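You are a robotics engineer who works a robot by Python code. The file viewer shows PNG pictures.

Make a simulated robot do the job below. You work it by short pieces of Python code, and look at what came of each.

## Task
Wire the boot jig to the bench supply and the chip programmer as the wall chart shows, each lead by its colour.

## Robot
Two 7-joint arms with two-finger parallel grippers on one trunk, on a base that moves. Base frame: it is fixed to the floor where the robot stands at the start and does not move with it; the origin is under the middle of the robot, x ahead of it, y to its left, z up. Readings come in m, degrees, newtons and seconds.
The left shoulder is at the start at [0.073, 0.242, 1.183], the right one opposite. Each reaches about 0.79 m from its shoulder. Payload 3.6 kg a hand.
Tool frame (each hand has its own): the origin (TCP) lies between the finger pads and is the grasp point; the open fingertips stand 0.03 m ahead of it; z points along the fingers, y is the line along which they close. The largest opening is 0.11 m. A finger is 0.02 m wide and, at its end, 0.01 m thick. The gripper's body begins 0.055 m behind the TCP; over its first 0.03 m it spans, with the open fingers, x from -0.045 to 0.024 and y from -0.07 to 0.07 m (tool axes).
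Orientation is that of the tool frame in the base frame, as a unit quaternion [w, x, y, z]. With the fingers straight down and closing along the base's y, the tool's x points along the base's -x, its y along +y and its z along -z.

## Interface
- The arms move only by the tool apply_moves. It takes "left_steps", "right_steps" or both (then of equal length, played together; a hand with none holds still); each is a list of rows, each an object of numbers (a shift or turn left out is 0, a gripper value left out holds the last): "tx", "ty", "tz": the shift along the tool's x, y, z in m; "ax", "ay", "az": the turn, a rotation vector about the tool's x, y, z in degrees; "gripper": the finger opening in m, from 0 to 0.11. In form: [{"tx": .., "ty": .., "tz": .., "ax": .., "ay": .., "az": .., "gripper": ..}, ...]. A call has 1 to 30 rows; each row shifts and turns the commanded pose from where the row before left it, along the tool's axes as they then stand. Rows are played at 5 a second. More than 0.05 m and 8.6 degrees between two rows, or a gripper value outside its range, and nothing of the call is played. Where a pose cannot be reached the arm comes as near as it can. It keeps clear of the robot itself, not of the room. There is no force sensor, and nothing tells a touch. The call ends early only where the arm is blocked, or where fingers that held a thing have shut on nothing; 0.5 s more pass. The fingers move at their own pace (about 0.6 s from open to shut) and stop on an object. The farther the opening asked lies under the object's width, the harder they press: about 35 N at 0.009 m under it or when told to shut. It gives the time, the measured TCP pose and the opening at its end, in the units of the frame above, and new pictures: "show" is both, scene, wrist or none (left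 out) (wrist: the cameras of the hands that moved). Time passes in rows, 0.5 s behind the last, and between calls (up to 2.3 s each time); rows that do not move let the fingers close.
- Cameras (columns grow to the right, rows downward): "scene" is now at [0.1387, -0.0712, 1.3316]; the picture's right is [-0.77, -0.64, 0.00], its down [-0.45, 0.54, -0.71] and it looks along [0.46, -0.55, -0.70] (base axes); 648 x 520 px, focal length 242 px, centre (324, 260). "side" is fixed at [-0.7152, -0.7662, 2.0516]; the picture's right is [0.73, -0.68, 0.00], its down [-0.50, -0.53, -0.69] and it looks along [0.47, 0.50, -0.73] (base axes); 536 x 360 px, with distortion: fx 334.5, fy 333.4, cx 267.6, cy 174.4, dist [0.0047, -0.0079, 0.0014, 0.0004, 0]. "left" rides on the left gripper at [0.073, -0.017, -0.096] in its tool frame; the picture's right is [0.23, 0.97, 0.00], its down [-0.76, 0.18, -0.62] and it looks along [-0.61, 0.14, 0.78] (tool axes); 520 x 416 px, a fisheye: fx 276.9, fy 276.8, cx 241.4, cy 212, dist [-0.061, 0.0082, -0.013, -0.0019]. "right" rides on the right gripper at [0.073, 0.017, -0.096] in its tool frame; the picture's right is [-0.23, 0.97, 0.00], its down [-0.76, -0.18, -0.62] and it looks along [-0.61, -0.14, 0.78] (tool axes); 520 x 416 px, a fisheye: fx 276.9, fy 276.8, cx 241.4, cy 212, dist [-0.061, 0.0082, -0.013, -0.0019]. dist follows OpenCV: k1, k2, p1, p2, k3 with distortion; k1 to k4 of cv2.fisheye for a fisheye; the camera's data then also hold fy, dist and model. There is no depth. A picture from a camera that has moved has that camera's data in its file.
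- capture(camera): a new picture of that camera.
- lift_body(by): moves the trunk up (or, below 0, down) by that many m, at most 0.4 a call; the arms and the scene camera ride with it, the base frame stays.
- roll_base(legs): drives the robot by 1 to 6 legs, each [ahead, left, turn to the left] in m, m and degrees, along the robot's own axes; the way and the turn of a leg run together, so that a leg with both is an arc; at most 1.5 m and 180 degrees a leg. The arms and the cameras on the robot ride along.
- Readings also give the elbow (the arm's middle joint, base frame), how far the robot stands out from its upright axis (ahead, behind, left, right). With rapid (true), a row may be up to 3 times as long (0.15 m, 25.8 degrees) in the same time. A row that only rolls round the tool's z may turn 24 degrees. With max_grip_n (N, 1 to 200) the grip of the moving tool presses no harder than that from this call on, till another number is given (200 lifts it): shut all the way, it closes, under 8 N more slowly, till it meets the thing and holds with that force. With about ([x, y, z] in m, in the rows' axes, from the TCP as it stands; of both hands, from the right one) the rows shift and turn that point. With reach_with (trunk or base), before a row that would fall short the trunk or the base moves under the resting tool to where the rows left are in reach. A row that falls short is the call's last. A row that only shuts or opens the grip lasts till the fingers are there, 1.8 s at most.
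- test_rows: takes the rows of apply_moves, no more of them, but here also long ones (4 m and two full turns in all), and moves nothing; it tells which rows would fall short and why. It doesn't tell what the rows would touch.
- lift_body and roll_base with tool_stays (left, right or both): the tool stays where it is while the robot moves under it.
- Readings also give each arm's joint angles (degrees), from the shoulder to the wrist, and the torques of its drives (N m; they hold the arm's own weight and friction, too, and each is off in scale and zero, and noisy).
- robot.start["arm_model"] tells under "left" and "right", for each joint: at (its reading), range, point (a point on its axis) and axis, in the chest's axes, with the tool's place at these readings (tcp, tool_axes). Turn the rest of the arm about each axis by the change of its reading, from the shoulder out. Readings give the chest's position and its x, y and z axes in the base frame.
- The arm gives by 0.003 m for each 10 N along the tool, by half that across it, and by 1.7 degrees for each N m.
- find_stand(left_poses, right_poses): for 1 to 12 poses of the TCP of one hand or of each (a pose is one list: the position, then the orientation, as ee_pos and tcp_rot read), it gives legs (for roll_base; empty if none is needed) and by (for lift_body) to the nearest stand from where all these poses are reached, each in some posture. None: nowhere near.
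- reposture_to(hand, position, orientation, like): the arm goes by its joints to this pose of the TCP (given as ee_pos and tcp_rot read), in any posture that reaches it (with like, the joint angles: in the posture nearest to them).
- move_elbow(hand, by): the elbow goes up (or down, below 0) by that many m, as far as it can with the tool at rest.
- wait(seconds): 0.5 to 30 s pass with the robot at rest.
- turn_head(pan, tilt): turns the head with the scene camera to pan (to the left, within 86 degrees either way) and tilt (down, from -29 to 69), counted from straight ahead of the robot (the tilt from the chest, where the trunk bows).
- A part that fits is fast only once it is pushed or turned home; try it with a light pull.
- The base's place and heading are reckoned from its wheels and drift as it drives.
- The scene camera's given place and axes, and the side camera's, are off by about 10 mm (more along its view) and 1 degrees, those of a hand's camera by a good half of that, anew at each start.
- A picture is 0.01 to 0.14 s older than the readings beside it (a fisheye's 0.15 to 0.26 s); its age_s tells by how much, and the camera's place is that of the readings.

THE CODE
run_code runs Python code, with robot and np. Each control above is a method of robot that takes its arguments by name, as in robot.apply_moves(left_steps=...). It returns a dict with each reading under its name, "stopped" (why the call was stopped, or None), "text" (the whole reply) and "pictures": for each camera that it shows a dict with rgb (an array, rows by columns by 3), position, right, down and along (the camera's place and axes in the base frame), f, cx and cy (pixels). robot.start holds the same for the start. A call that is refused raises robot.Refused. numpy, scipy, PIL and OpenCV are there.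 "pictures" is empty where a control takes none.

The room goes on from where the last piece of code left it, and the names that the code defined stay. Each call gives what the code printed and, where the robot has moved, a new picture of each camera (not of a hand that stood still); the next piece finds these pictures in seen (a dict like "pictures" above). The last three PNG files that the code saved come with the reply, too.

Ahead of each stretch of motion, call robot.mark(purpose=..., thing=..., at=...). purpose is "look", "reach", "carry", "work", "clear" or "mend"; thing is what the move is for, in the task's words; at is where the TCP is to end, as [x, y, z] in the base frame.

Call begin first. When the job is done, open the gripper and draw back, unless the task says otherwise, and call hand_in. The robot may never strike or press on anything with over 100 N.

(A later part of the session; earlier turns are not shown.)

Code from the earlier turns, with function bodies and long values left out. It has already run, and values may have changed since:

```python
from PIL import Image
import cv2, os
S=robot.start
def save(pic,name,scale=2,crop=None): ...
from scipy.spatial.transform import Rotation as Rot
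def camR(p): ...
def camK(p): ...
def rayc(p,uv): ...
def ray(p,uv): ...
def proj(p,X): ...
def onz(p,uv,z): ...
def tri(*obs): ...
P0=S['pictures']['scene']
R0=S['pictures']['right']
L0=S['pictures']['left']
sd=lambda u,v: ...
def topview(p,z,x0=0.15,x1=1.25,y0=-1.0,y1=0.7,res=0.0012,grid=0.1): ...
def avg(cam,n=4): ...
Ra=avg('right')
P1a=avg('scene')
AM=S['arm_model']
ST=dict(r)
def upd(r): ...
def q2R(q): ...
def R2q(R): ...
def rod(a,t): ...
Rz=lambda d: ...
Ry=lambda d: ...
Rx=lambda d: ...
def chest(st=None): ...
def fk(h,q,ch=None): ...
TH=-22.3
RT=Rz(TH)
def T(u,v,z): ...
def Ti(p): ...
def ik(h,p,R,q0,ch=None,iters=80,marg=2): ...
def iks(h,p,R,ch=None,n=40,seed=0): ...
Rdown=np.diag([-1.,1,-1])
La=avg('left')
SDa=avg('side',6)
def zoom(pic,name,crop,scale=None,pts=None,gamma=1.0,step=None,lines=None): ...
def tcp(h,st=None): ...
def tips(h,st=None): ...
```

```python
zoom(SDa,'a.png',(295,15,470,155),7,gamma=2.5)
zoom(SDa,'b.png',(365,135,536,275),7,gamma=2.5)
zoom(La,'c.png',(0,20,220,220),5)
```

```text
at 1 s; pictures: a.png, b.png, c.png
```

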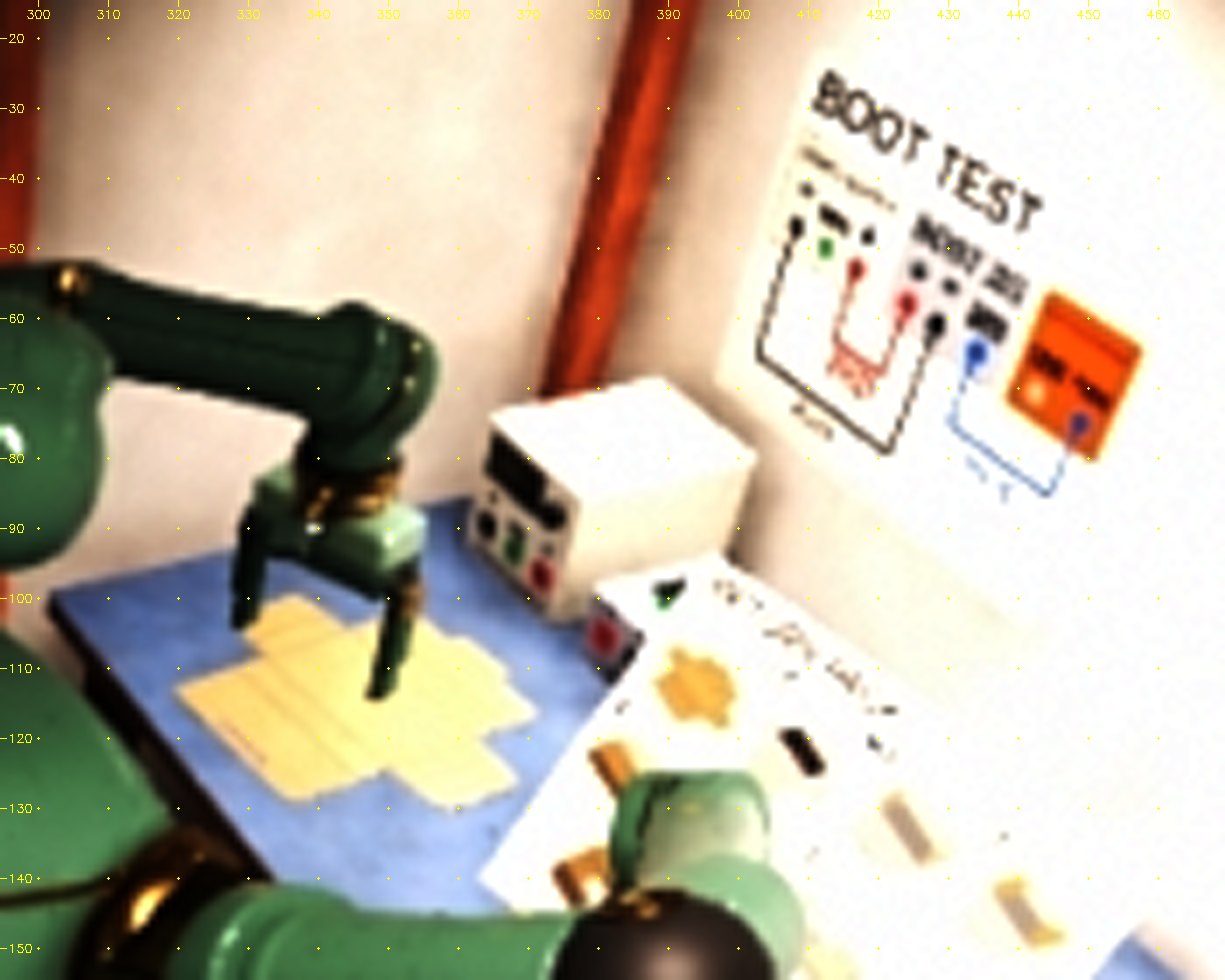

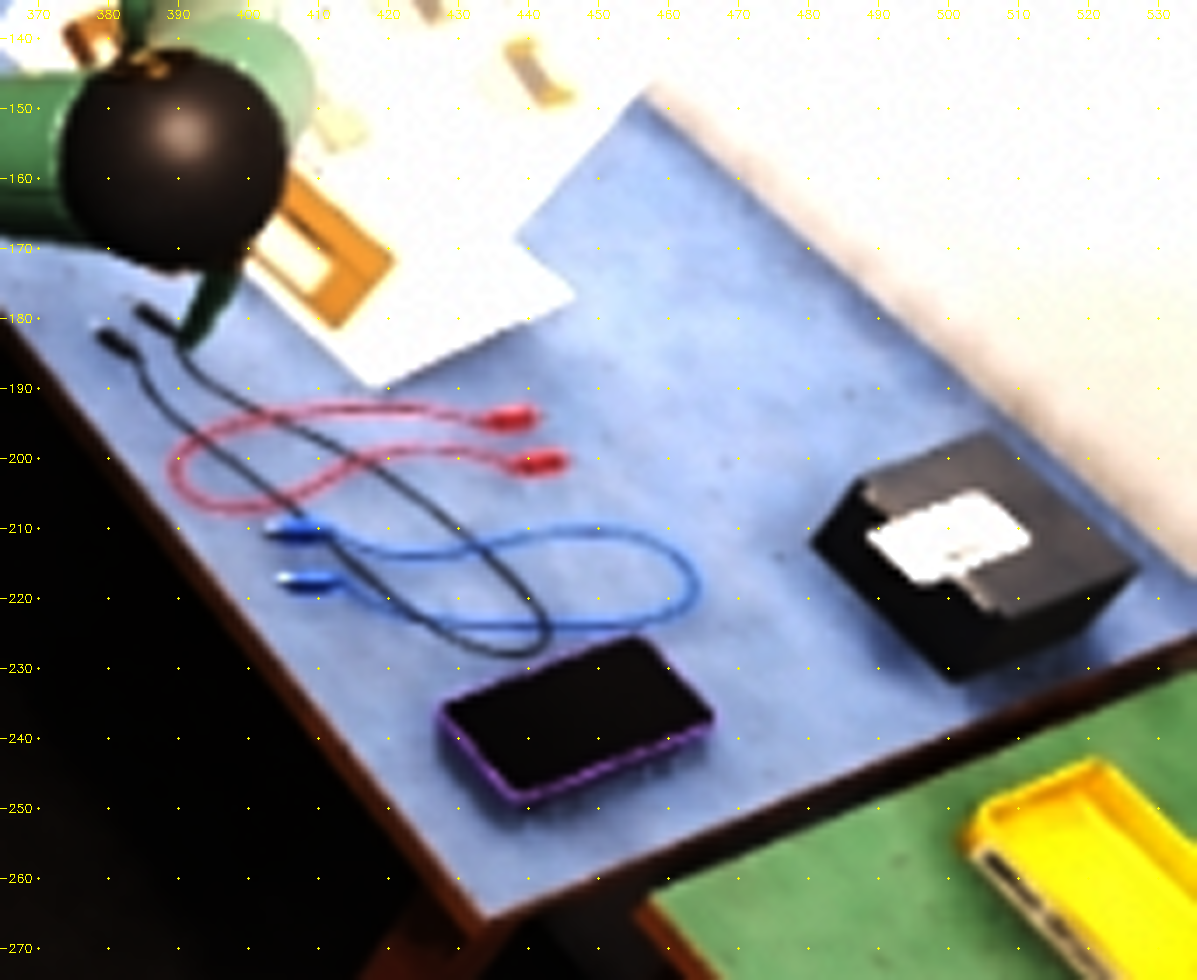

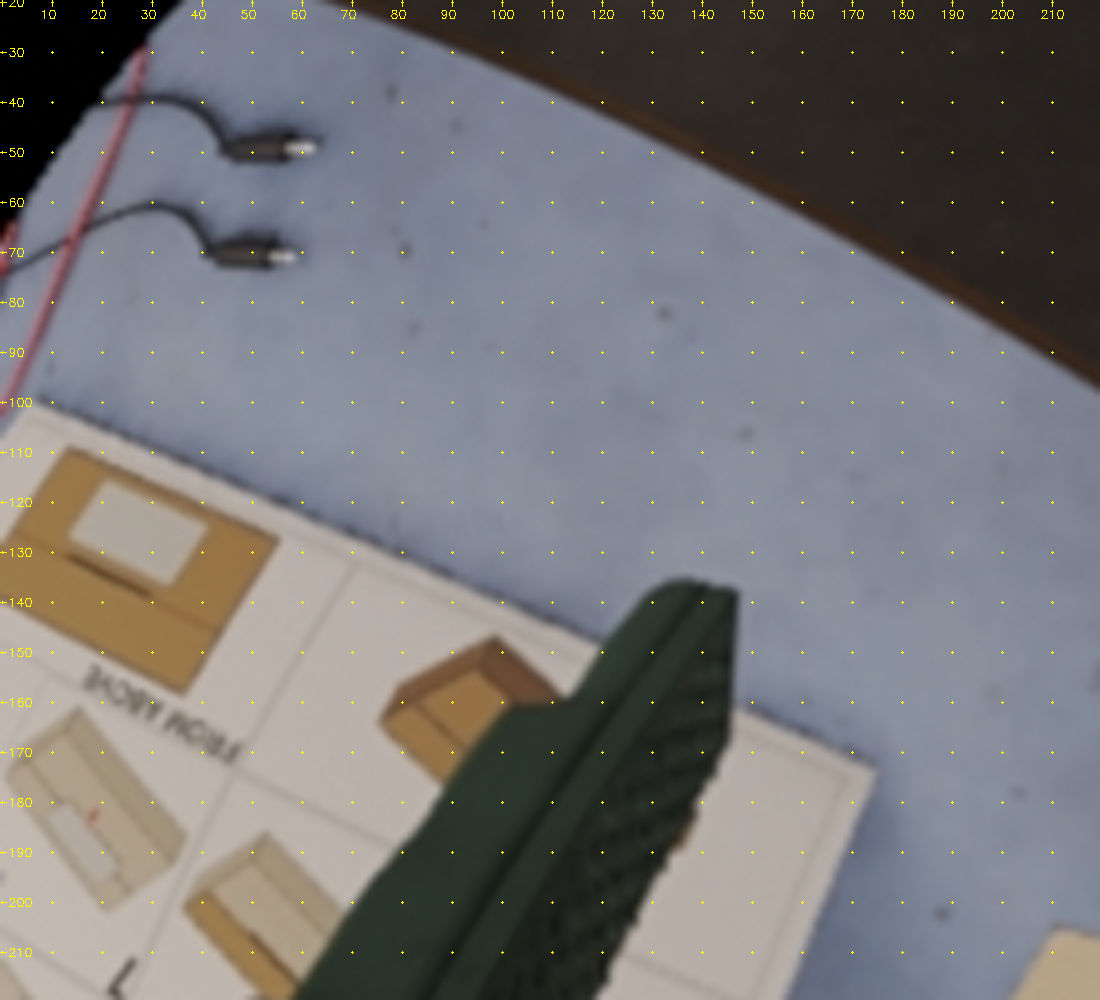

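```python
from scipy.sparse import lil_matrix
def ortho(R):
    U,_,V=np.linalg.svd(R);return U@V
def Z(x0,y0,s): return lambda u,v:(x0+(u+.5)/s-.5,y0+(v+.5)/s-.5)
rv=lambda v:Rot.from_rotvec(v).as_matrix()
MOUNT={'left':(np.array([.073,-.017,-.096]),Rdown.T@ortho(camR(L0))),'right':(np.array([.073,.017,-.096]),Rdown.T@ortho(camR(R0)))}
IM={};OB={};HS={};STAND={0:None};CUR={'stand':0}
FLAT={}   # name -> (height over the bench top, sigma)
def addhs(hid,h,st=None,pic=None,stand=None):
    st=st or ST;p,R=tcp(h,st)
    if pic is not None:
        R2=ortho(camR(pic))@MOUNT[h][1].T;p2=pic['position']-R2@MOUNT[h][0]
        p=(p+p2)/2
    HS[hid]=dict(h=h,p=p,R=R,w=st[h+'_width'],stand=CUR['stand'] if stand is None else stand)
def addim(i,cam,pic,st=None):
    IM[i]=dict(cam=cam,pic=pic,stand=CUR['stand'] if cam!='side' else 0)
    if cam in MOUNT: addhs(i,cam,st,pic)
def ob(i,z=None,s=.5,**kw):
    for k,uv in kw.items(): OB[(i,k)]=(np.array(z(*uv) if z else uv,float),s)
def obt(i,hid,z=None,s=.6,**kw):
    for k,uv in kw.items(): OB[(i,'@'+hid+':'+k)]=(np.array(z(*uv) if z else uv,float),s)
PAR={'zt':np.array([.79]),'tip':np.array([.009,.03,0.]),'scr':np.array([.024,.025,.05,-.063])}
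for c in('scene','side','left','right'):PAR['m_'+c]=np.zeros(6)
def standT(k,P):
    if k==0: return np.eye(3),np.zeros(3)
    d=P['s_%d'%k];R=Rz(np.degrees(d[2]));c=STAND[k];return R,c-R@c+[d[0],d[1],0]
def handpose(hid,P):
    H=HS[hid];d=P['h_'+hid];Rs,ts=standT(H['stand'],P)
    return Rs@(H['p']+d[:3])+ts,Rs@H['R']@rv(d[3:])
def campic(i,P=None):
    P=P or PAR;I=IM[i];c=I['cam'];m=P['m_'+c];pic=I['pic']
    if c in MOUNT:
        p,R=handpose(i,P);pos=p+R@MOUNT[c][0];Rc=R@MOUNT[c][1]
    else:
        Rs,ts=standT(I['stand'],P);d=P['h_'+i];pos=Rs@(pic['position']+d[:3])+ts;Rc=Rs@ortho(camR(pic))@rv(d[3:])
    pos=pos+Rc@m[:3];Rc=Rc@rv(m[3:])
    o=dict(pic);o.update(position=pos,right=Rc[:,0],down=Rc[:,1],along=Rc[:,2]);return o
def toolpt(k,w,P):
    if k[0]=='t' and len(k)==3:  # t + y sign + x sign
        sy=1 if k[1]=='p' else -1;sx=1 if k[2]=='p' else -1;t=P['tip'];return np.array([sx*t[0],sy*(w/2+t[2]),t[1]])
    if k[0]=='s' and len(k)==3:
        sy=1 if k[1]=='p' else -1;t=P['scr'];return np.array([t[0],sy*t[int(k[2])],t[3]])
    if k[0]=='c' and len(k)==2:
        sy=1 if k[1]=='p' else -1;return np.array([0,sy*(w/2+.005),.028])
    return P['t_'+k]
def point(k,P=None):
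    P=P or PAR
    if k[0]=='@':
        hid,n=k[1:].split(':');p,R=handpose(hid,P);return p+R@toolpt(n,HS[hid]['w'],P)
    return P['p_'+k]
EXTRA={}
SIG=dict(hp=.0008,hr=np.radians(.12),sp=.001,sr=np.radians(.1))
def blocks():
    B=[]
    for (i,k),(uv,s) in OB.items():
        dep=['m_'+IM[i]['cam'],'h_'+i]+(['s_%d'%IM[i]['stand']] if IM[i]['stand'] else [])
        if k[0]=='@':
            hid,n=k[1:].split(':');dep+=['h_'+hid,'t_'+n if 't_'+n in PAR else 'tip' if n[0]=='t' else 'scr']+(['s_%d'%HS[hid]['stand']] if HS[hid]['stand'] else [])
        else: dep.append('p_'+k)
        B.append(((i,k),set(dep),lambda P,i=i,k=k,uv=uv,s=s:(proj(campic(i,P),point(k,P))[0]-uv)/s))
    pri=lambda n,mu,sg:B.append((n,{n},lambda P:(P[n]-mu)/np.array(sg)))
    for c in('scene','side'):pri('m_'+c,0,[.008,.008,.014]+[np.radians(.9)]*3)
    for c in MOUNT:pri('m_'+c,0,[.005,.005,.008]+[np.radians(.6)]*3)
    pri('tip',[.009,.03,0],[.001,.0004,.0003]);pri('scr',[.024,.025,.05,-.063],[.002,.01,.01,.01]);pri('zt',.79,[.05])
    for n in PAR:
        if n[:2]=='h_': pri(n,0,[SIG['hp']]*3+[SIG['hr']]*3 if n[2:] in HS else [SIG['sp']]*3+[SIG['sr']]*3)
        if n[:2]=='s_': pri(n,0,[.02,.02,.03])
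        if n[:2] in('p_','t_'): pri(n,PAR[n].copy(),[.5]*3)
    for k,(dz,s) in FLAT.items():
        if 'p_'+k in PAR:B.append((('flat',k),{'p_'+k,'zt'},lambda P,k=k,dz=dz,s=s:(P['p_'+k][2:]-P['zt']-dz)/s))
    for k,(dep,f) in EXTRA.items():B.append((('x',k),set(dep),f))
    return B
def prep():
    for i in list(IM)+list(HS):PAR.setdefault('h_'+i,np.zeros(6))
    for k in STAND:
        if k and 's_%d'%k not in PAR:
            Rs,ts=standT(k-1,PAR);c=STAND[k];PAR['s_%d'%k]=np.r_[(Rs@c+ts-c)[:2],np.arctan2(Rs[1,0],Rs[0,0])]
    for (i,k),(uv,s) in OB.items():
        if k[0]!='@' and 'p_'+k not in PAR:
            o=[(campic(j),OB[(j,kk)][0]) for (j,kk) in OB if kk==k]
            PAR['p_'+k]=onz(o[0][0],o[0][1],PAR['zt'][0]+FLAT.get(k,(0,))[0]) if (k in FLAT or len(o)<2) else tri(*o)[0]
COV={}
def BA(iters=4,thr=3):
    prep();B=blocks();idx={};n=0
    for k in PAR: idx[k]=slice(n,n+len(PAR[k]));n+=len(PAR[k])
    for it in range(iters):
        H=np.zeros((n,n));g=np.zeros(n);tot=0;cnt=0
        for name,dep,f in B:
            r0=f(PAR);cols=[];J=[]
            for d in dep:
                for j in range(len(PAR[d])):
                    PAR[d][j]+=1e-6;J.append((f(PAR)-r0)/1e-6);PAR[d][j]-=1e-6;cols.append(idx[d].start+j)
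            J=np.array(J).T;e=np.linalg.norm(r0);w=1 if (e<3 or it==0 or isinstance(name,str)) else 3/e
            H[np.ix_(cols,cols)]+=w*J.T@J;g[cols]+=w*J.T@r0;tot+=e*e;cnt+=len(r0)
        dx=-np.linalg.solve(H,g)
        for k in PAR:PAR[k]=PAR[k]+dx[idx[k]]
    C=np.linalg.inv(H);COV['C']=C;COV['idx']=idx
    print('chi2',round(tot,1),'obs',len(OB),'zt %.4f +- %.4f'%(PAR['zt'][0],sig('zt')[0]))
    for name,dep,f in B:
        r0=f(PAR)
        if np.abs(r0).max()>thr:print('  res',name,r0.round(1))
def sig(k): return np.sqrt(np.diag(COV['C'])[COV['idx'][k]])
addim('P0','scene',P0);addim('P1','scene',P1a);addim('SD','side',SDa);addim('R0','right',Ra);addim('L0','left',La)
ob('P1',Z(120,240,5),tFL=(59,634),bFL=(385,648),bFR=(706,690),bR1=(883,541),bR2=(905,452),bL1=(388,484),bL2=(452,405),bI1=(767,541),bI2=(810,434),d1=(950,529),d2=(967,437),d3=(896,610),d4=(898,697),d5=(770,755),cBL=(1011,600),cTL=(1053,75),sTL=(560,101),sM=(607,216))
ob('P1',Z(380,255,5),cTR=(529,56),cBR=(498,622),f1=(159,556),f2=(412,589),f3=(419,461),f4=(166,434),k1=(308,758),k2=(355,850),r1=(576,527),r2=(658,555),b1=(830,922),d6=(163,778),d7=(256,906),pr1=(750,254),pr2=(1072,399))
ob('P0',Z(0,150,4),bFR=(384,921),bR1=(514,702),bR2=(503,620),bI1=(384,772),bI2=(381,659),d1=(523,760),d2=(583,657),d3=(596,803),d4=(487,924),d5=(216,1036),cBL=(673,672),cTL=(411,208),cTR=(1115,41),cBR=(1234,426),f1=(1029,500),f2=(1184,433),f3=(1158,351),f4=(995,416),k1=(1152,565),k2=(1191,597),r1=(1262,354),r2=(1304,344),d6=(1076,629),d7=(1152,665),w1=(276,132),w2=(304,46),w3=(493,20),w4=(153,68),jP=(297,490))
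ob('SD',Z(295,15,7),tFL=(51,592),bFL=(173,688),bFR=(291,803),bR1=(450,812),bR2=(519,780),bI1=(385,772),bI2=(485,736),cBL=(477,878),sTL=(490,413),sM=(487,523),jP=(604,637),w1=(889,453),w2=(950,425),w3=(1049,495),w4=(879,377))
ob('SD',Z(365,135,7),cBR=(377,390),cRR=(576,296),f2=(336,331),f3=(396,261),k2=(112,339),k1=(151,316),r1=(513,419),r2=(543,463),b1=(303,530),tFR=(485,920),pr1=(986,430))
ob('L0',Z(0,20,5),k1=(246,255),k2=(261,149),d6=(406,249),d7=(392,92),cBL=(877,769),cBR=(30,397),f1=(280,540),f2=(69,445),f4=(184,696),d3=(1018,793),d1=(942,914))
ob('L0',Z(40,120,3),bFR=(709,169),bR1=(515,256),bR2=(466,333),bI1=(620,288),bI2=(549,376),bL1=(893,420),bL2=(834,472),d2=(407,334),d4=(668,91))
ob('R0',Z(40,120,3),k1=(760,271),k2=(759,208),r1=(435,447),r2=(378,432),b1=(386,195),cBR=(534,381),f2=(608,403),f1=(819,407),d6=(883,243),d7=(855,161))
ob('R0',None,1.,tFR=(32.5,133));ob('P0',None,1.,tFR=(433.5,261))
obt('R0','R0',Z(40,120,3),tmp=(274,187),tmm=(314,264),tpp=(895,48),tpm=(903,142),sm2=(39,579),sm1=(186,585),sp1=(848,527),sp2=(1129,454))
obt('L0','L0',Z(40,120,3),tmp=(322,54),tmm=(317,146),tpp=(920,187),tpm=(884,261),sm2=(123,443),sm1=(379,507),sp1=(982,570),sp2=(1129,568))
obt('P1','L0',Z(225,240,8),sp2=(240,556),sp1=(367,546),sm2=(790,513));obt('P1','L0',Z(225,240,8),1.,tpp=(247,898),tmp=(820,836))
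obt('P0','L0',Z(0,150,4),sm2=(324,438),sm1=(225,483));obt('P0','L0',Z(0,150,4),1.,tmp=(538,603))
obt('SD','L0',Z(295,15,7),1.,cp=(243,622),cm=(379,692))
for k in 'tFL tFR d1 d2 d3 d4 d5 d6 d7'.split():FLAT[k]=(0,.0002)
for k in 'bFL bFR bR1 bR2 bL1 bL2 bI1 bI2 cBL cBR cRR'.split():FLAT[k]=(0.002,.0015)
for k in 'k1 k2 r1 r2 b1'.split():FLAT[k]=(0.007,.002)
import time;t0=time.time();BA(6);print(time.time()-t0)
for k in('m_scene','m_side','m_left','m_right','tip','scr'):print(k,PAR[k],sig(k))
for k in 'tFL tFR cBL cBR cTL cTR cRR sTL sM jP w1 w3 r1 r2 k1 k2 b1'.split():print(k,point(k),Ti(point(k)),sig('p_'+k))
```

```text
chi2 15700.1 obs 146 zt 0.7973 +- 0.0020
  res ('P1', 'd3') [8.2 3. ]
  res ('P1', 'd4') [-50.  23.]
  res ('P1', 'd5') [-78.4 -20.7]
  res ('P0', 'd1') [ 28.9 -50.4]
  res ('P0', 'd2') [-10.9 -38.7]
  res ('P0', 'd3') [ -6.5 -31.5]
  res ('L0', 'd3') [ 7.2 -1. ]
1.2861671447753906
m_scene [-0.0019 -0.0108 -0.0009  0.011   0.01   -0.0096] [0.0014 0.0016 0.0014 0.0029 0.0024 0.0021]
m_side [ 0.0028  0.0005 -0.0031 -0.0024 -0.0041  0.0037] [0.0061 0.0061 0.0072 0.0034 0.0037 0.0035]
m_left [-0.0035 -0.0013  0.0004 -0.0162 -0.0007 -0.0096] [0.0003 0.0005 0.0008 0.0031 0.0023 0.0017]
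m_right [ 0.0044  0.0002  0.007   0.0004 -0.0016  0.0066] [0.0003 0.0005 0.0008 0.0034 0.0026 0.0016]
tip [0.0092 0.03   0.0003] [0.0001 0.0004 0.0003]
scr [ 0.0227  0.0252  0.0459 -0.0624] [0.0006 0.0002 0.0004 0.0007]
tFL [0.7136 0.4365 0.7973] [0.4946 0.6746 0.7973] [0.0031 0.0033 0.002 ]
tFR [ 0.2276 -0.7444  0.7973] [ 0.4931 -0.6024  0.7973] [0.0021 0.003  0.002 ]
cBL [ 0.6641 -0.0863  0.7998] [0.6472 0.1722 0.7998] [0.0023 0.0011 0.0024]
cBR [ 0.548  -0.4912  0.7994] [ 0.6934 -0.2465  0.7994] [0.002  0.0018 0.0023]
cTL [ 0.814  -0.1279  1.0587] [0.8016 0.1906 1.0587] [0.0148 0.002  0.0066]
cTR [ 0.6876 -0.5284  1.0643] [ 0.8367 -0.228   1.0643] [0.0131 0.0124 0.0075]
cRR [ 0.7364 -0.5458  0.7993] [ 0.8884 -0.2256  0.7993] [0.005  0.0032 0.0025]
sTL [1.0351 0.2078 0.9483] [0.8789 0.585  0.9483] [0.0145 0.0053 0.0079]
sM [1.0433 0.1901 0.8391] [0.8932 0.5718 0.8391] [0.0149 0.0052 0.0097]
jP [0.9661 0.0112 0.8414] [0.8896 0.3769 0.8414] [0.0107 0.0024 0.007 ]
w1 [ 1.1279 -0.1116  1.007 ] [1.0859 0.3247 1.007 ] [0.0089 0.002  0.004 ]
w3 [ 1.0714 -0.2597  1.0588] [1.0898 0.1663 1.0588] [0.0071 0.0021 0.0033]
r1 [ 0.5917 -0.5731  0.8039] [ 0.765  -0.3057  0.8039] [0.0025 0.0023 0.0025]
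r2 [ 0.5699 -0.606   0.804 ] [ 0.7572 -0.3444  0.804 ] [0.0024 0.0024 0.0025]
k1 [ 0.4934 -0.347   0.8026] [ 0.5882 -0.1338  0.8026] [0.0016 0.0013 0.0022]
k2 [ 0.4519 -0.3431  0.8039] [ 0.5483 -0.1459  0.8039] [0.0015 0.0012 0.0021]
b1 [ 0.3965 -0.5249  0.8061] [ 0.5661 -0.3352  0.8061] [0.0017 0.0019 0.0024]
at 1 s; pictures: none, as the robot has not moved
```

```python
for k in 'd1 d2 d3 d4 d5'.split():OB.pop(('P0',k))
for k in 'd4 d5'.split():OB.pop(('P1',k));PAR.pop('p_'+k)
ob('P0',Z(0,150,4),d1=(583,657),d3=(523,760))
def rect(P):
    a,b,c,d=[P['p_'+k] for k in('cBL','cBR','cTR','cTL')];n=np.cross(b-a,d-a);n/=np.linalg.norm(n)
    return np.r_[(b-a)-(c-d),(b-a)@(d-a)/.42,[(P['p_f%d'%i]-a)@n for i in(1,2,3,4)]]/.001
EXTRA['card']=(['p_'+k for k in 'cBL cBR cTR cTL f1 f2 f3 f4'.split()],rect)
BA(6)
def show(*ks):
    for k in ks:print(k,point(k),'uvz',Ti(point(k)),'sd',sig('p_'+k))
for k in('m_scene','m_side','m_left','m_right','tip','scr'):print(k,PAR[k],sig(k))
show(*'tFL tFR cBL cBR cTL cTR cRR sTL sM jP w1 w3 r1 r2 k1 k2 b1'.split())
save(topview(campic('P1'),0.804,0.3,0.7,-0.75,-0.25,0.0004,0.05),'a.png',1)
save(topview(campic('R0'),0.804,0.3,0.7,-0.75,-0.25,0.0004,0.05),'b.png',1)
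```

```text
chi2 874.5 obs 141 zt 0.7969 +- 0.0020
  res ('L0', 'd3') [17.6  7.1]
  res ('P0', 'd3') [18.9 -8. ]
m_scene [-0.0018 -0.0111 -0.0007  0.01    0.0101 -0.0104] [0.0013 0.0016 0.0014 0.0028 0.0024 0.0021]
m_side [ 0.0032  0.0001 -0.0039 -0.0028 -0.0044  0.0041] [0.006  0.0061 0.0072 0.0034 0.0037 0.0035]
m_left [-0.0035 -0.0013  0.0006 -0.0162 -0.0009 -0.0096] [0.0003 0.0005 0.0008 0.0031 0.0023 0.0017]
m_right [ 0.0043  0.0002  0.0072  0.0008 -0.0016  0.0066] [0.0003 0.0005 0.0008 0.0034 0.0025 0.0016]
tip [0.0092 0.03   0.0003] [0.0001 0.0004 0.0003]
scr [ 0.0227  0.0251  0.0457 -0.0623] [0.0006 0.0002 0.0004 0.0007]
tFL [0.7138 0.4359 0.7969] uvz [0.495  0.6742 0.7969] sd [0.0031 0.0033 0.002 ]
tFR [ 0.2275 -0.7448  0.7969] uvz [ 0.4931 -0.6028  0.7969] sd [0.0021 0.003  0.002 ]
cBL [ 0.664  -0.0862  0.7994] uvz [0.647  0.1722 0.7994] sd [0.0021 0.0011 0.0022]
cBR [ 0.5472 -0.4907  0.8   ] uvz [ 0.6925 -0.2464  0.8   ] sd [0.0019 0.0017 0.0022]
cTL [ 0.8072 -0.1269  1.0612] uvz [0.795  0.1889 1.0612] sd [0.0035 0.0014 0.0021]
cTR [ 0.6906 -0.5313  1.062 ] uvz [ 0.8406 -0.2295  1.062 ] sd [0.003  0.0024 0.0021]
cRR [ 0.7362 -0.5462  0.7989] uvz [ 0.8884 -0.226   0.7989] sd [0.005  0.0032 0.0025]
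sTL [1.0341 0.207  0.9482] uvz [0.8783 0.5839 0.9482] sd [0.0144 0.0052 0.0079]
sM [1.042  0.1892 0.8394] uvz [0.8923 0.5704 0.8394] sd [0.0149 0.0052 0.0096]
jP [0.9694 0.0125 0.8381] uvz [0.8922 0.3794 0.8381] sd [0.0108 0.0024 0.0071]
w1 [ 1.1311 -0.1108  1.0047] uvz [1.0885 0.3267 1.0047] sd [0.009  0.002  0.0041]
w3 [ 1.0738 -0.2594  1.057 ] uvz [1.0919 0.1675 1.057 ] sd [0.0071 0.0021 0.0033]
r1 [ 0.5918 -0.5734  0.8033] uvz [ 0.7651 -0.3059  0.8033] sd [0.0025 0.0023 0.0025]
r2 [ 0.57   -0.6063  0.8034] uvz [ 0.7574 -0.3446  0.8034] sd [0.0024 0.0024 0.0025]
k1 [ 0.4935 -0.3472  0.8022] uvz [ 0.5883 -0.134   0.8022] sd [0.0016 0.0013 0.0022]
k2 [ 0.452  -0.3432  0.8035] uvz [ 0.5484 -0.146   0.8035] sd [0.0015 0.0012 0.0021]
b1 [ 0.3967 -0.5252  0.8056] uvz [ 0.5663 -0.3354  0.8056] sd [0.0016 0.0019 0.0024]
at 1 s; pictures: a.png, b.png
```

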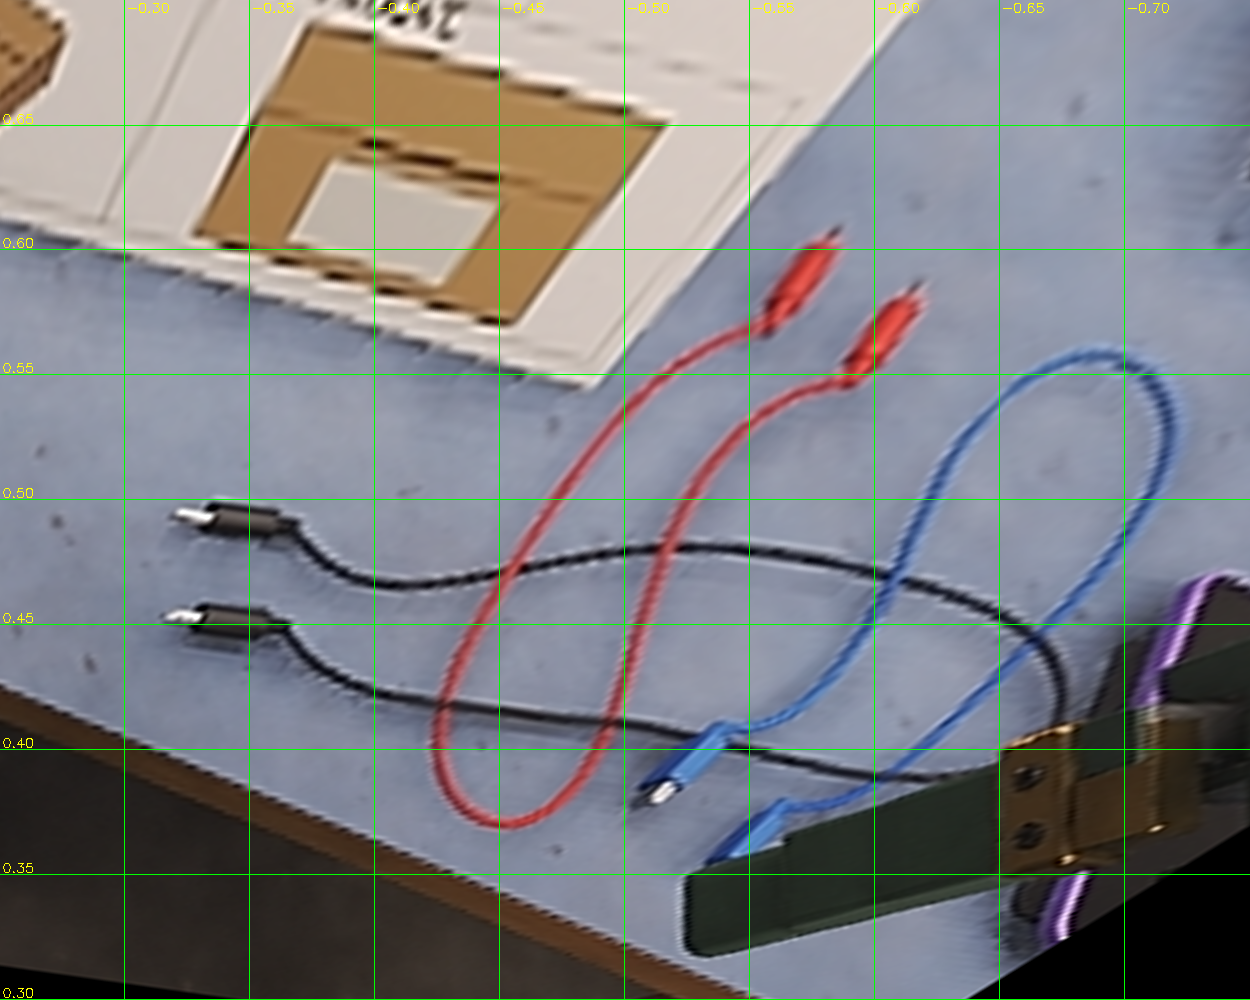

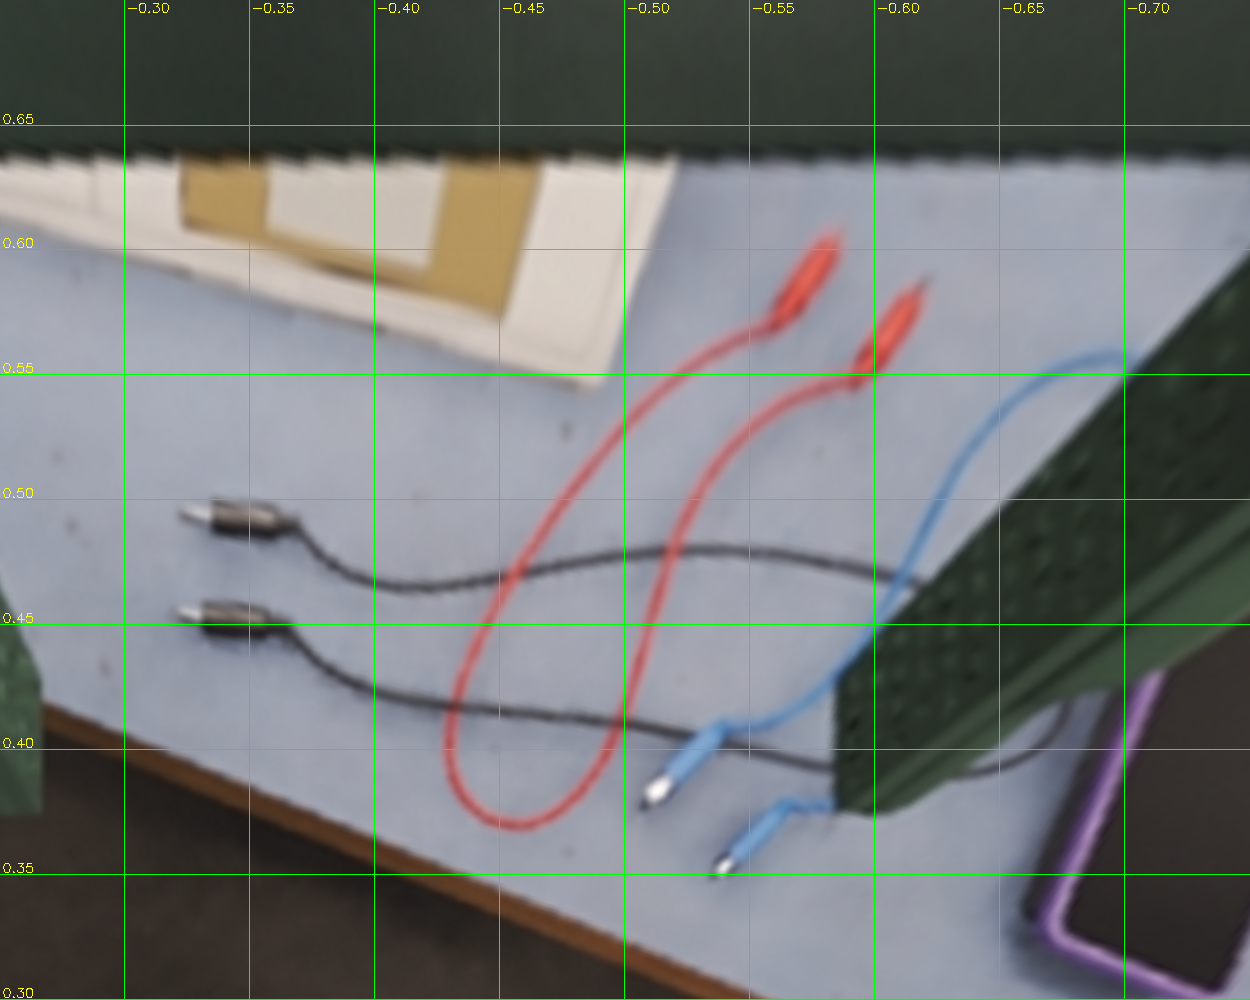

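```python
OB.pop(('P0','d3'));BA(3)
def W2O(p,R=None):
    Rs,ts=standT(CUR['stand'],PAR);q=Rs.T@(np.asarray(p,float)-ts)
    return q if R is None else (q,Rs.T@R)
def O2W(p,R=None):
    Rs,ts=standT(CUR['stand'],PAR);q=Rs@np.asarray(p,float)+ts
    return q if R is None else (q,Rs@R)
def legto(u,v,hd,frm=None):
    x,y,h=frm or ST['robot x, y, heading'];p,R=W2O(T(u,v,0),Rz(TH+hd));h1=np.degrees(np.arctan2(R[1,0],R[0,0]))
    d=Rz(-h)@(p-[x,y,0]);th=np.radians(h1-h)
    d=Rz(-np.degrees(th)/2)@d/np.sinc(th/2/np.pi)
    return [float(d[0]),float(d[1]),float(np.degrees(th))],[p[0],p[1],h1]
def newstand():
    k=CUR['stand']+1;CUR['stand']=k;x,y,h=ST['robot x, y, heading'];STAND[k]=np.array([x,y,0.]);prep()
def brief(r=None):
    if r is not None and r.get('stopped'):print('STOPPED',r['stopped'])
    print('t',ST['time'],'base',ST['robot x, y, heading'],'chest',ST['chest position'],'out',ST['stands out'])
    for h in('left','right'):print(h,ST[h+'_ee_pos'],'uvz',Ti(O2W(ST[h+'_ee_pos'])),'w',ST[h+'_width'],'q',ST[h+'_joint angles'],'tau',ST[h+'_joint torques'],'elb',Ti(O2W(ST[h+'_elbow'])).round(2))
leg,_=legto(0.17,-0.40,0);print(leg)
robot.mark(purpose="reach",thing="red lead",at=[0.569,-0.605,0.82])
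r=upd(robot.roll_base(legs=[leg]));newstand();brief(r)
P2=avg('scene',3);addim('P2','scene',P2)
```

```text
chi2 200.4 obs 140 zt 0.7967 +- 0.0020
  res ('P1', 'd3') [10.5  1. ]
[0.088645200852318, -0.42985644967260195, -22.400000000000002]
t 4.6 base [0.0099, -0.4123, -21.7] chest [0.0615, -0.4394, 1.1844] out [0.532, 0.304, 0.32, 0.569]
left [0.4483, -0.602, 1.1018] uvz [ 0.6432 -0.3869  1.1018] w 0.1104 q [112.9, 9.1, -88.6, 83.9, 142.8, -116.8, 114.7] tau [16.18, 0.85, 6.92, -0.99, 0.12, 0.01, 0.24] elb [ 0.54 -0.12  1.26]
right [0.1221, -0.8801, 1.0596] uvz [ 0.4469 -0.7679  1.0596] w 0.1099 q [29.5, 129.4, -24.8, 140.7, -85.0, 74.9, -172.4] tau [2.14, 6.72, 5.05, -4.23, -0.01, -0.03, -0.03] elb [ 0.21 -0.87  1.37]
at 5 s; pictures: scene, right, left, side
```

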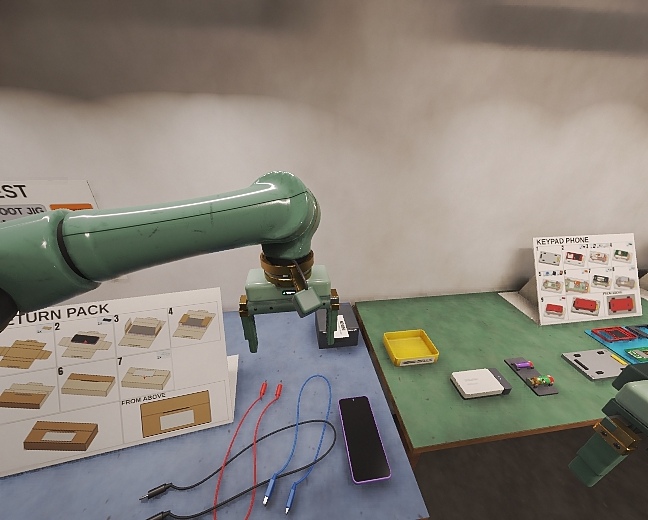

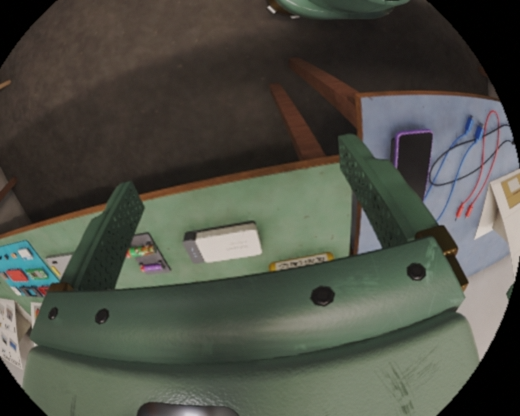

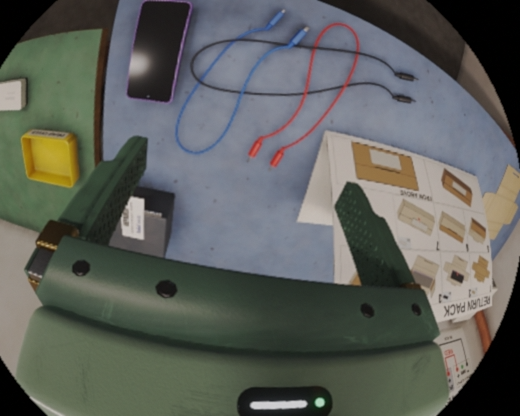

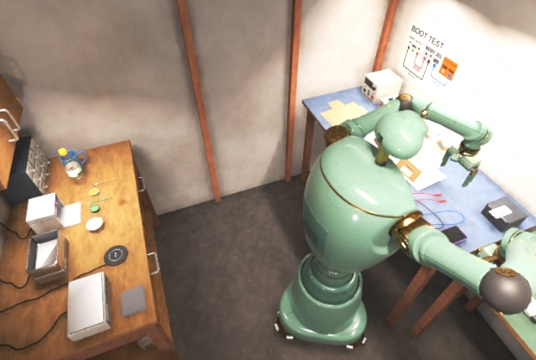

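```python
L2=avg('left',3);R2=avg('right',3);addim('L2','left',L2);addim('R2','right',R2)
def rel(h,pic,st=None):
    p,R=tcp(h,st);return (pic['position']-p)@R,np.degrees(Rot.from_matrix((R@MOUNT[h][1]).T@ortho(camR(pic))).as_rotvec())
print(rel('left',L0,S),rel('left',L2));print(rel('right',R0,S),rel('right',R2))
NORM={};REF={}
def gray(pic): return cv2.cvtColor(np.ascontiguousarray(pic['rgb']).astype(np.uint8),cv2.COLOR_RGB2GRAY).astype(np.float32)
def cardn():
    a,b,d=point('cBL'),point('cBR'),point('cTL');n=np.cross(b-a,d-a);return n/np.linalg.norm(n)
def match(i,k,rad=6,hw=7):
    ci=campic(i);X=point(k);n=NORM[k];j=REF[k];cj=campic(j)
    if (X-ci['position'])@ci['along']<0.3*np.linalg.norm(X-ci['position']):return None
    uv=proj(ci,X)[0];H,W=ci['rgb'].shape[:2]
    sc=(np.linalg.norm(X-cj['position'])/cj['f'])/(np.linalg.norm(X-ci['position'])/ci['f'])
    hw=int(np.clip(hw*sc,5,14));c=np.round(uv).astype(int);m=hw+rad+1
    if not(m<=c[0]<W-m and m<=c[1]<H-m):return None
    ss=3;g=(np.arange((2*hw+1)*ss)-((2*hw+1)*ss-1)/2)/ss;U,V=np.meshgrid(g+uv[0],g+uv[1])
    d=rayc(ci,np.c_[U.ravel(),V.ravel()])@camR(ci).T;Y=ci['position']+d*(((X-ci['position'])@n)/(d@n))[:,None]
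    w=(proj(cj,Y)+OB[(j,k)][0]-proj(cj,X)[0]).astype(np.float32).reshape(*U.shape,2)
    t=cv2.resize(cv2.remap(gray(cj),w[...,0],w[...,1],cv2.INTER_LINEAR),(2*hw+1,)*2,interpolation=cv2.INTER_AREA)
    t=cv2.GaussianBlur(t,(0,0),.7);a=cv2.GaussianBlur(gray(ci),(0,0),max(.7,.7*sc))[c[1]-hw-rad:c[1]+hw+rad+1,c[0]-hw-rad:c[0]+hw+rad+1]
    s=cv2.matchTemplate(a,t,cv2.TM_CCOEFF_NORMED);y,x=np.unravel_index(s.argmax(),s.shape)
    if not(0<x<2*rad and 0<y<2*rad):return None
    sub=lambda a,b,c:.5*(a-c)/(a-2*b+c)
    pa=a[y:y+2*hw+1,x:x+2*hw+1];cr=(pa.std()/pa.mean())/(t.std()/t.mean()+1e-9)
    if not .4<cr<2.5:return None
    return c+[x-rad+sub(*s[y,x-1:x+2]),y-rad+sub(*s[y-1:y+2,x])],s.max(),uv
def track(i,rad=6,thr=.8,names=None):
    out=[]
    for k in (names or NORM):
        if REF[k]==i or 'p_'+k not in PAR:continue
        m=match(i,k,rad)
        if m and m[1]>thr+(.08 if k[0]=='C' else 0):OB[(i,k)]=(m[0],.35);out.append(m[0]-m[2])
    print(i,'tracked',len(out),'median shift',np.median(out,0) if out else None)
def tablemask(pic,er=7):
    a=cv2.GaussianBlur(pic['rgb'].astype(np.float32),(0,0),1.0);R_,G_,B_=a[...,0],a[...,1],a[...,2]
    m=(B_>1.03*R_)&(B_<1.6*R_)&(G_>.98*R_)&(B_>1.02*G_)&(B_>70)
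    g=gray(pic);md=cv2.medianBlur(g.astype(np.uint8),15).astype(np.float32);m&=(g>.62*md)&(g<1.12*md)
    return cv2.erode(m.astype(np.uint8),np.ones((2*er+1,)*2,np.uint8))>0
def seed(i,nt=25,nc=0):
    from scipy.ndimage import maximum_filter
    ci=campic(i);g=gray(ci);dg=(cv2.GaussianBlur(g,(0,0),3.2)-cv2.GaussianBlur(g,(0,0),1.1))/cv2.GaussianBlur(g+1,(0,0),3)
    ys,xs=np.nonzero((dg==maximum_filter(dg,9))&(dg>.022)&tablemask(ci));o=np.argsort(-dg[ys,xs]);cnt=0
    have=[point(k) for k in NORM if 'p_'+k in PAR]
    for x,y in zip(xs[o],ys[o]):
        X=onz(ci,(x,y),PAR['zt'][0]);u,v,_=Ti(X)
        if cnt>=nt or not(.5<u<1.08 and -.6<v<.67) or min(x,y)<10 or any(np.linalg.norm(X-h)<.012 for h in have):continue
        k='S%d'%len(NORM);NORM[k]=np.array([0,0,1.]);REF[k]=i;FLAT[k]=(0,.0001);PAR['p_'+k]=X;OB[(i,k)]=(np.array([x,y],float),.3);have.append(X);cnt+=1
    if nc:
        n=cardn();a,b,d=point('cBL'),point('cBR'),point('cTL');e=np.linspace(.03,.97,12)
        poly=np.array([a+(b-a)*s+(d-a)*t for s,t in [(s,.03) for s in e]+[(.97,t) for t in e]+[(s,.97) for s in e[::-1]]+[(.03,t) for t in e[::-1]]])
        m=np.zeros(g.shape,np.uint8);cv2.fillPoly(m,[proj(ci,poly).astype(np.int32)],1);rgb=ci['rgb'].astype(int)
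        m[cv2.dilate((rgb[...,1]>rgb[...,0]+4).astype(np.uint8),np.ones((19,19),np.uint8))>0]=0;m[:,:10]=0;m[:,-10:]=0
        for x,y in cv2.goodFeaturesToTrack(cv2.GaussianBlur(g,(0,0),1),nc,.05,12,mask=m,blockSize=5).reshape(-1,2):
            dd=ray(ci,(x,y));k='C%d'%len(NORM);NORM[k]=n;REF[k]=i;PAR['p_'+k]=ci['position']+dd*((a-ci['position'])@n)/(dd@n);OB[(i,k)]=(np.array([x,y],float),.3)
    print(i,'seeded',cnt)
def prune(th=3.5):
    n=0
    for (i,k),(uv,s) in list(OB.items()):
        if k in REF and REF[k]!=i and np.linalg.norm(proj(campic(i),point(k))[0]-uv)/s>th:OB.pop((i,k));n+=1
    print('pruned',n)
OB.pop(('P1','d3'))
ks='k1 k2 r1 r2 b1 cBR cRR cTR cBL cTL tFR f1 f2 f3 f4'.split()
zoom(L2,'a.png',(230,0,510,330),3,proj(campic('L2'),[point(k) for k in ks]))
zoom(P2,'b.png',(120,280,440,520),4,proj(campic('P2'),[point(k) for k in ks]))
```

```text
(array([ 0.0714, -0.0164, -0.0948]), array([0., 0., 0.])) (array([ 0.0705, -0.0183, -0.095 ]), array([-0.1086,  0.1014, -0.002 ]))
(array([ 0.073 ,  0.0161, -0.0938]), array([0., 0., 0.])) (array([ 0.0729,  0.016 , -0.0952]), array([-0.0737,  0.0217,  0.0121]))
Traceback (most recent call last):
  File "code14", line 64, in <module>
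    zoom(L2,'a.png',(230,0,510,330),3,proj(campic('L2'),[point(k) for k in ks]))
                                           ~~~~~~^^^^^^
  File "code11", line 34, in campic
    p,R=handpose(i,P);pos=p+R@MOUNT[c][0];Rc=R@MOUNT[c][1]
        ~~~~~~~~^^^^^
  File "code11", line 29, in handpose
    H=HS[hid];d=P['h_'+hid];Rs,ts=standT(H['stand'],P)
                ~^^^^^^^^^^
KeyError: 'h_L2'
at 5 s; pictures: none, as the robot has not moved
```

```python
_addim=addim
def addim(i,cam,pic,st=None):
    _addim(i,cam,pic,st);PAR['h_'+i]=np.zeros(6)
prep()
zoom(L2,'a.png',(230,0,510,330),3,proj(campic('L2'),[point(k) for k in ks]))
zoom(P2,'b.png',(120,280,440,520),4,proj(campic('P2'),[point(k) for k in ks]))
```

```text
at 5 s; pictures: a.png, b.png
```

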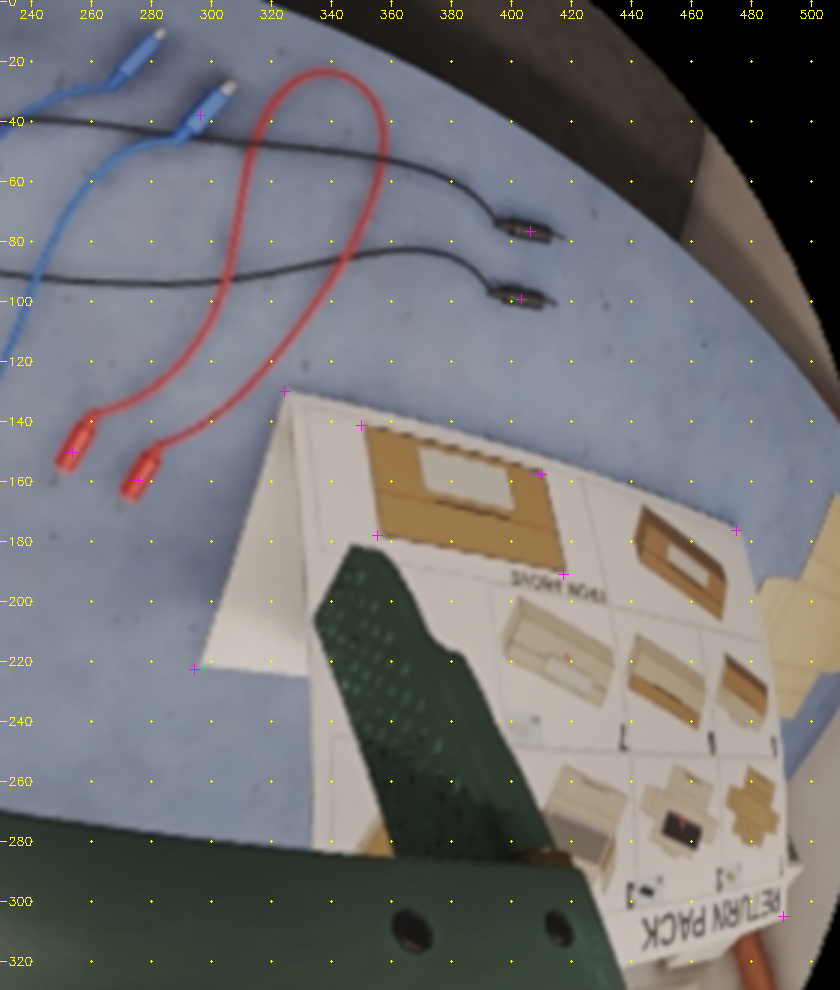

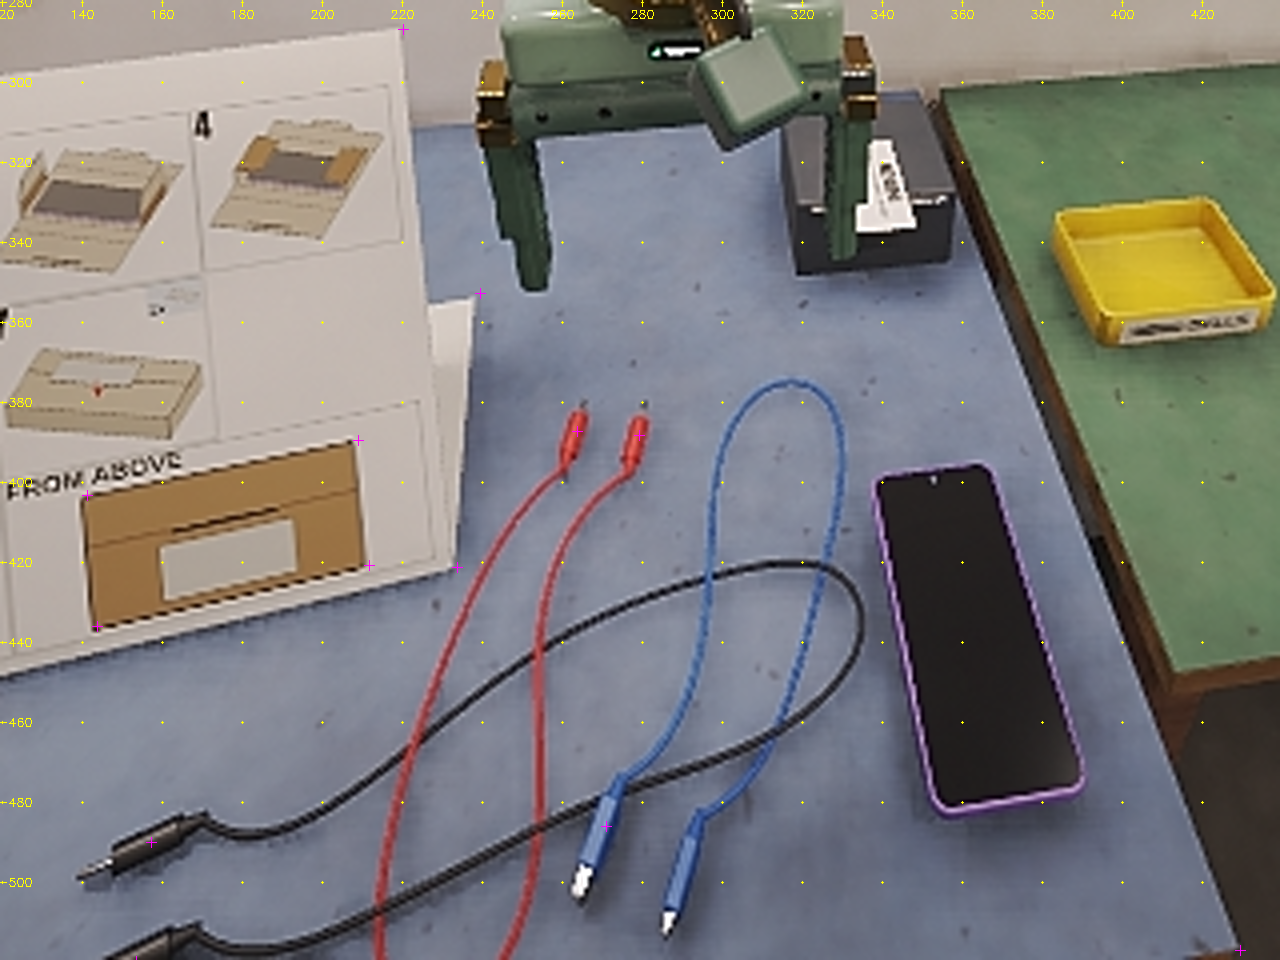

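```python
ob('L2',Z(230,0,3),k1=(525,297),k2=(532,230),r1=(140,478),r2=(74,449),b1=(206,112),cBR=(285,391),cRR=(200,667),f2=(366,427),f1=(545,470),f4=(566,572))
ob('P2',Z(120,280,4),k1=(150,845),r1=(575,434),r2=(636,440),b1=(601,830),cBR=(454,568),cRR=(475,297),cTR=(401,28),f1=(92,630),f2=(365,566),f3=(355,441),f4=(82,497))
seed('L2',30);seed('L0',15);seed('P1',10,30)
for i in('L2','L0','R0','R2','P0','P1','P2'):track(i,4)
BA(4,6);prune();BA(3,4)
for k in('m_scene','m_left','m_right','s_1'):print(k,PAR[k],sig(k))
show('r1','r2','cBR','cTR')
def HR(yaw,tilt=45,roll=0):
    # plug axis heading yaw (bench frame); tilt of the fingers from the vertical; camera on the pin's side
    return Rz(TH+yaw)@Rx(roll)@Ry(180-tilt)@Rz(180)
for h,k in(('right','r2'),('left','r1')):
    R=HR(-13 if h=='right' else 0);p=point(k)-R@[-.004,0,.026]+[0,0,.1]
    print(h)
    for q,e in iks(h,*W2O(p,R),n=25):print(q.round(),Ti(e).round(2))
```

```text
L2 seeded 22
L0 seeded 10
P1 seeded 6
L2 tracked 24 median shift [ 0.8348 -0.1987]
L0 tracked 17 median shift [-0.1564  0.1464]
R0 tracked 10 median shift [-0.0274  0.2175]
R2 tracked 6 median shift [-0.526  -0.5061]
P0 tracked 50 median shift [-0.2371 -0.2161]
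P1 tracked 21 median shift [-0.2483  0.0015]
P2 tracked 43 median shift [-0.9955  0.1866]
chi2 383.0 obs 399 zt 0.7961 +- 0.0013
pruned 3
chi2 265.5 obs 396 zt 0.7959 +- 0.0014
m_scene [-0.0012 -0.0119 -0.0011  0.0086  0.01   -0.0111] [0.001  0.0012 0.0011 0.002  0.0019 0.0016]
m_left [-0.0035 -0.0012  0.0004 -0.0151 -0.0009 -0.0095] [0.0002 0.0004 0.0008 0.0023 0.0017 0.0014]
m_right [ 0.0043  0.0003  0.007   0.0008 -0.0014  0.0062] [0.0002 0.0004 0.0007 0.0024 0.0017 0.0014]
s_1 [ 0.0009  0.0009 -0.0033] [0.0012 0.0017 0.0019]
r1 [ 0.5908 -0.5733  0.8032] uvz [ 0.7642 -0.3062  0.8032] sd [0.0017 0.0014 0.0017]
r2 [ 0.5688 -0.606   0.8033] uvz [ 0.7562 -0.3449  0.8033] sd [0.0017 0.0014 0.0018]
cBR [ 0.5471 -0.491   0.7999] uvz [ 0.6925 -0.2467  0.7999] sd [0.0014 0.0011 0.0015]
cTR [ 0.6913 -0.5321  1.0617] uvz [ 0.8415 -0.23    1.0617] sd [0.0021 0.0015 0.0015]
right
[  45.  -16.  -44.   80.   13. -113.  -89.] [ 0.44 -0.52  0.96]
[  55.   -8.  -58.   80.   32. -118.  -73.] [ 0.48 -0.56  0.98]
[  58.   -6.  -62.   80.   38. -119.  -69.] [ 0.49 -0.56  0.99]
[  59.   -5.  -63.   80.   39. -119.  -67.] [ 0.49 -0.57  1.  ]
[  60.   -5.  -65.   80.   41. -119.  -66.] [ 0.49 -0.57  1.  ]
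[ 40. -21. -36.  80. 114. 108.  13.] [ 0.41 -0.49  0.95]
[ 40. -21. -36.  80. 114. 108.  13.] [ 0.41 -0.49  0.95]
[ 40. -21. -36.  80. 114. 108.  13.] [ 0.41 -0.49  0.95]
[ 40. -21. -36.  80. 114. 108.  13.] [ 0.41 -0.49  0.95]
[  97.   -4. -112.   80. -162.   96.   81.] [ 0.55 -0.58  1.16]
[  97.   -4. -112.   80. -162.   96.   81.] [ 0.55 -0.58  1.16]
left
[  32.   -9.  -23.  101.   15. -102. -128.] [ 0.39 -0.2   0.91]
[  28.  -21.  -13.  101.    4.  -96. -144.] [ 0.36 -0.26  0.92]
[  28.  -21.  -13.  101.    4.  -96. -144.] [ 0.36 -0.26  0.92]
[  28.  -21.  -13.  101.    4.  -96. -144.] [ 0.36 -0.26  0.92]
[  39.    3.  -36.  101.   28. -106. -111.] [ 0.42 -0.14  0.92]
[  55.   18.  -58.  101.   43. -105.  -89.] [ 0.47 -0.07  0.98]
[  55.   18.  -58.  101.   44. -104.  -89.] [ 0.47 -0.07  0.98]
[  61.   21.  -66.  101.   47. -102.  -83.] [ 0.49 -0.05  1.01]
[  64.   22.  -69.  101.   49. -101.  -81.] [ 0.49 -0.05  1.02]
[ 31. -11. -21. 101. 131. 101. -13.] [ 0.38 -0.21  0.91]
[ 36.  -0. -32. 101. 138. 105.  -3.] [ 0.41 -0.16  0.92]
[ 28. -21. -13. 101. 127.  96. -21.] [ 0.37 -0.26  0.92]
[ 28. -21. -13. 101. 127.  96. -21.] [ 0.36 -0.26  0.92]
[ 28. -21. -13. 101. 127.  96. -21.] [ 0.36 -0.26  0.92]
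at 5 s; pictures: none, as the robot has not moved
```

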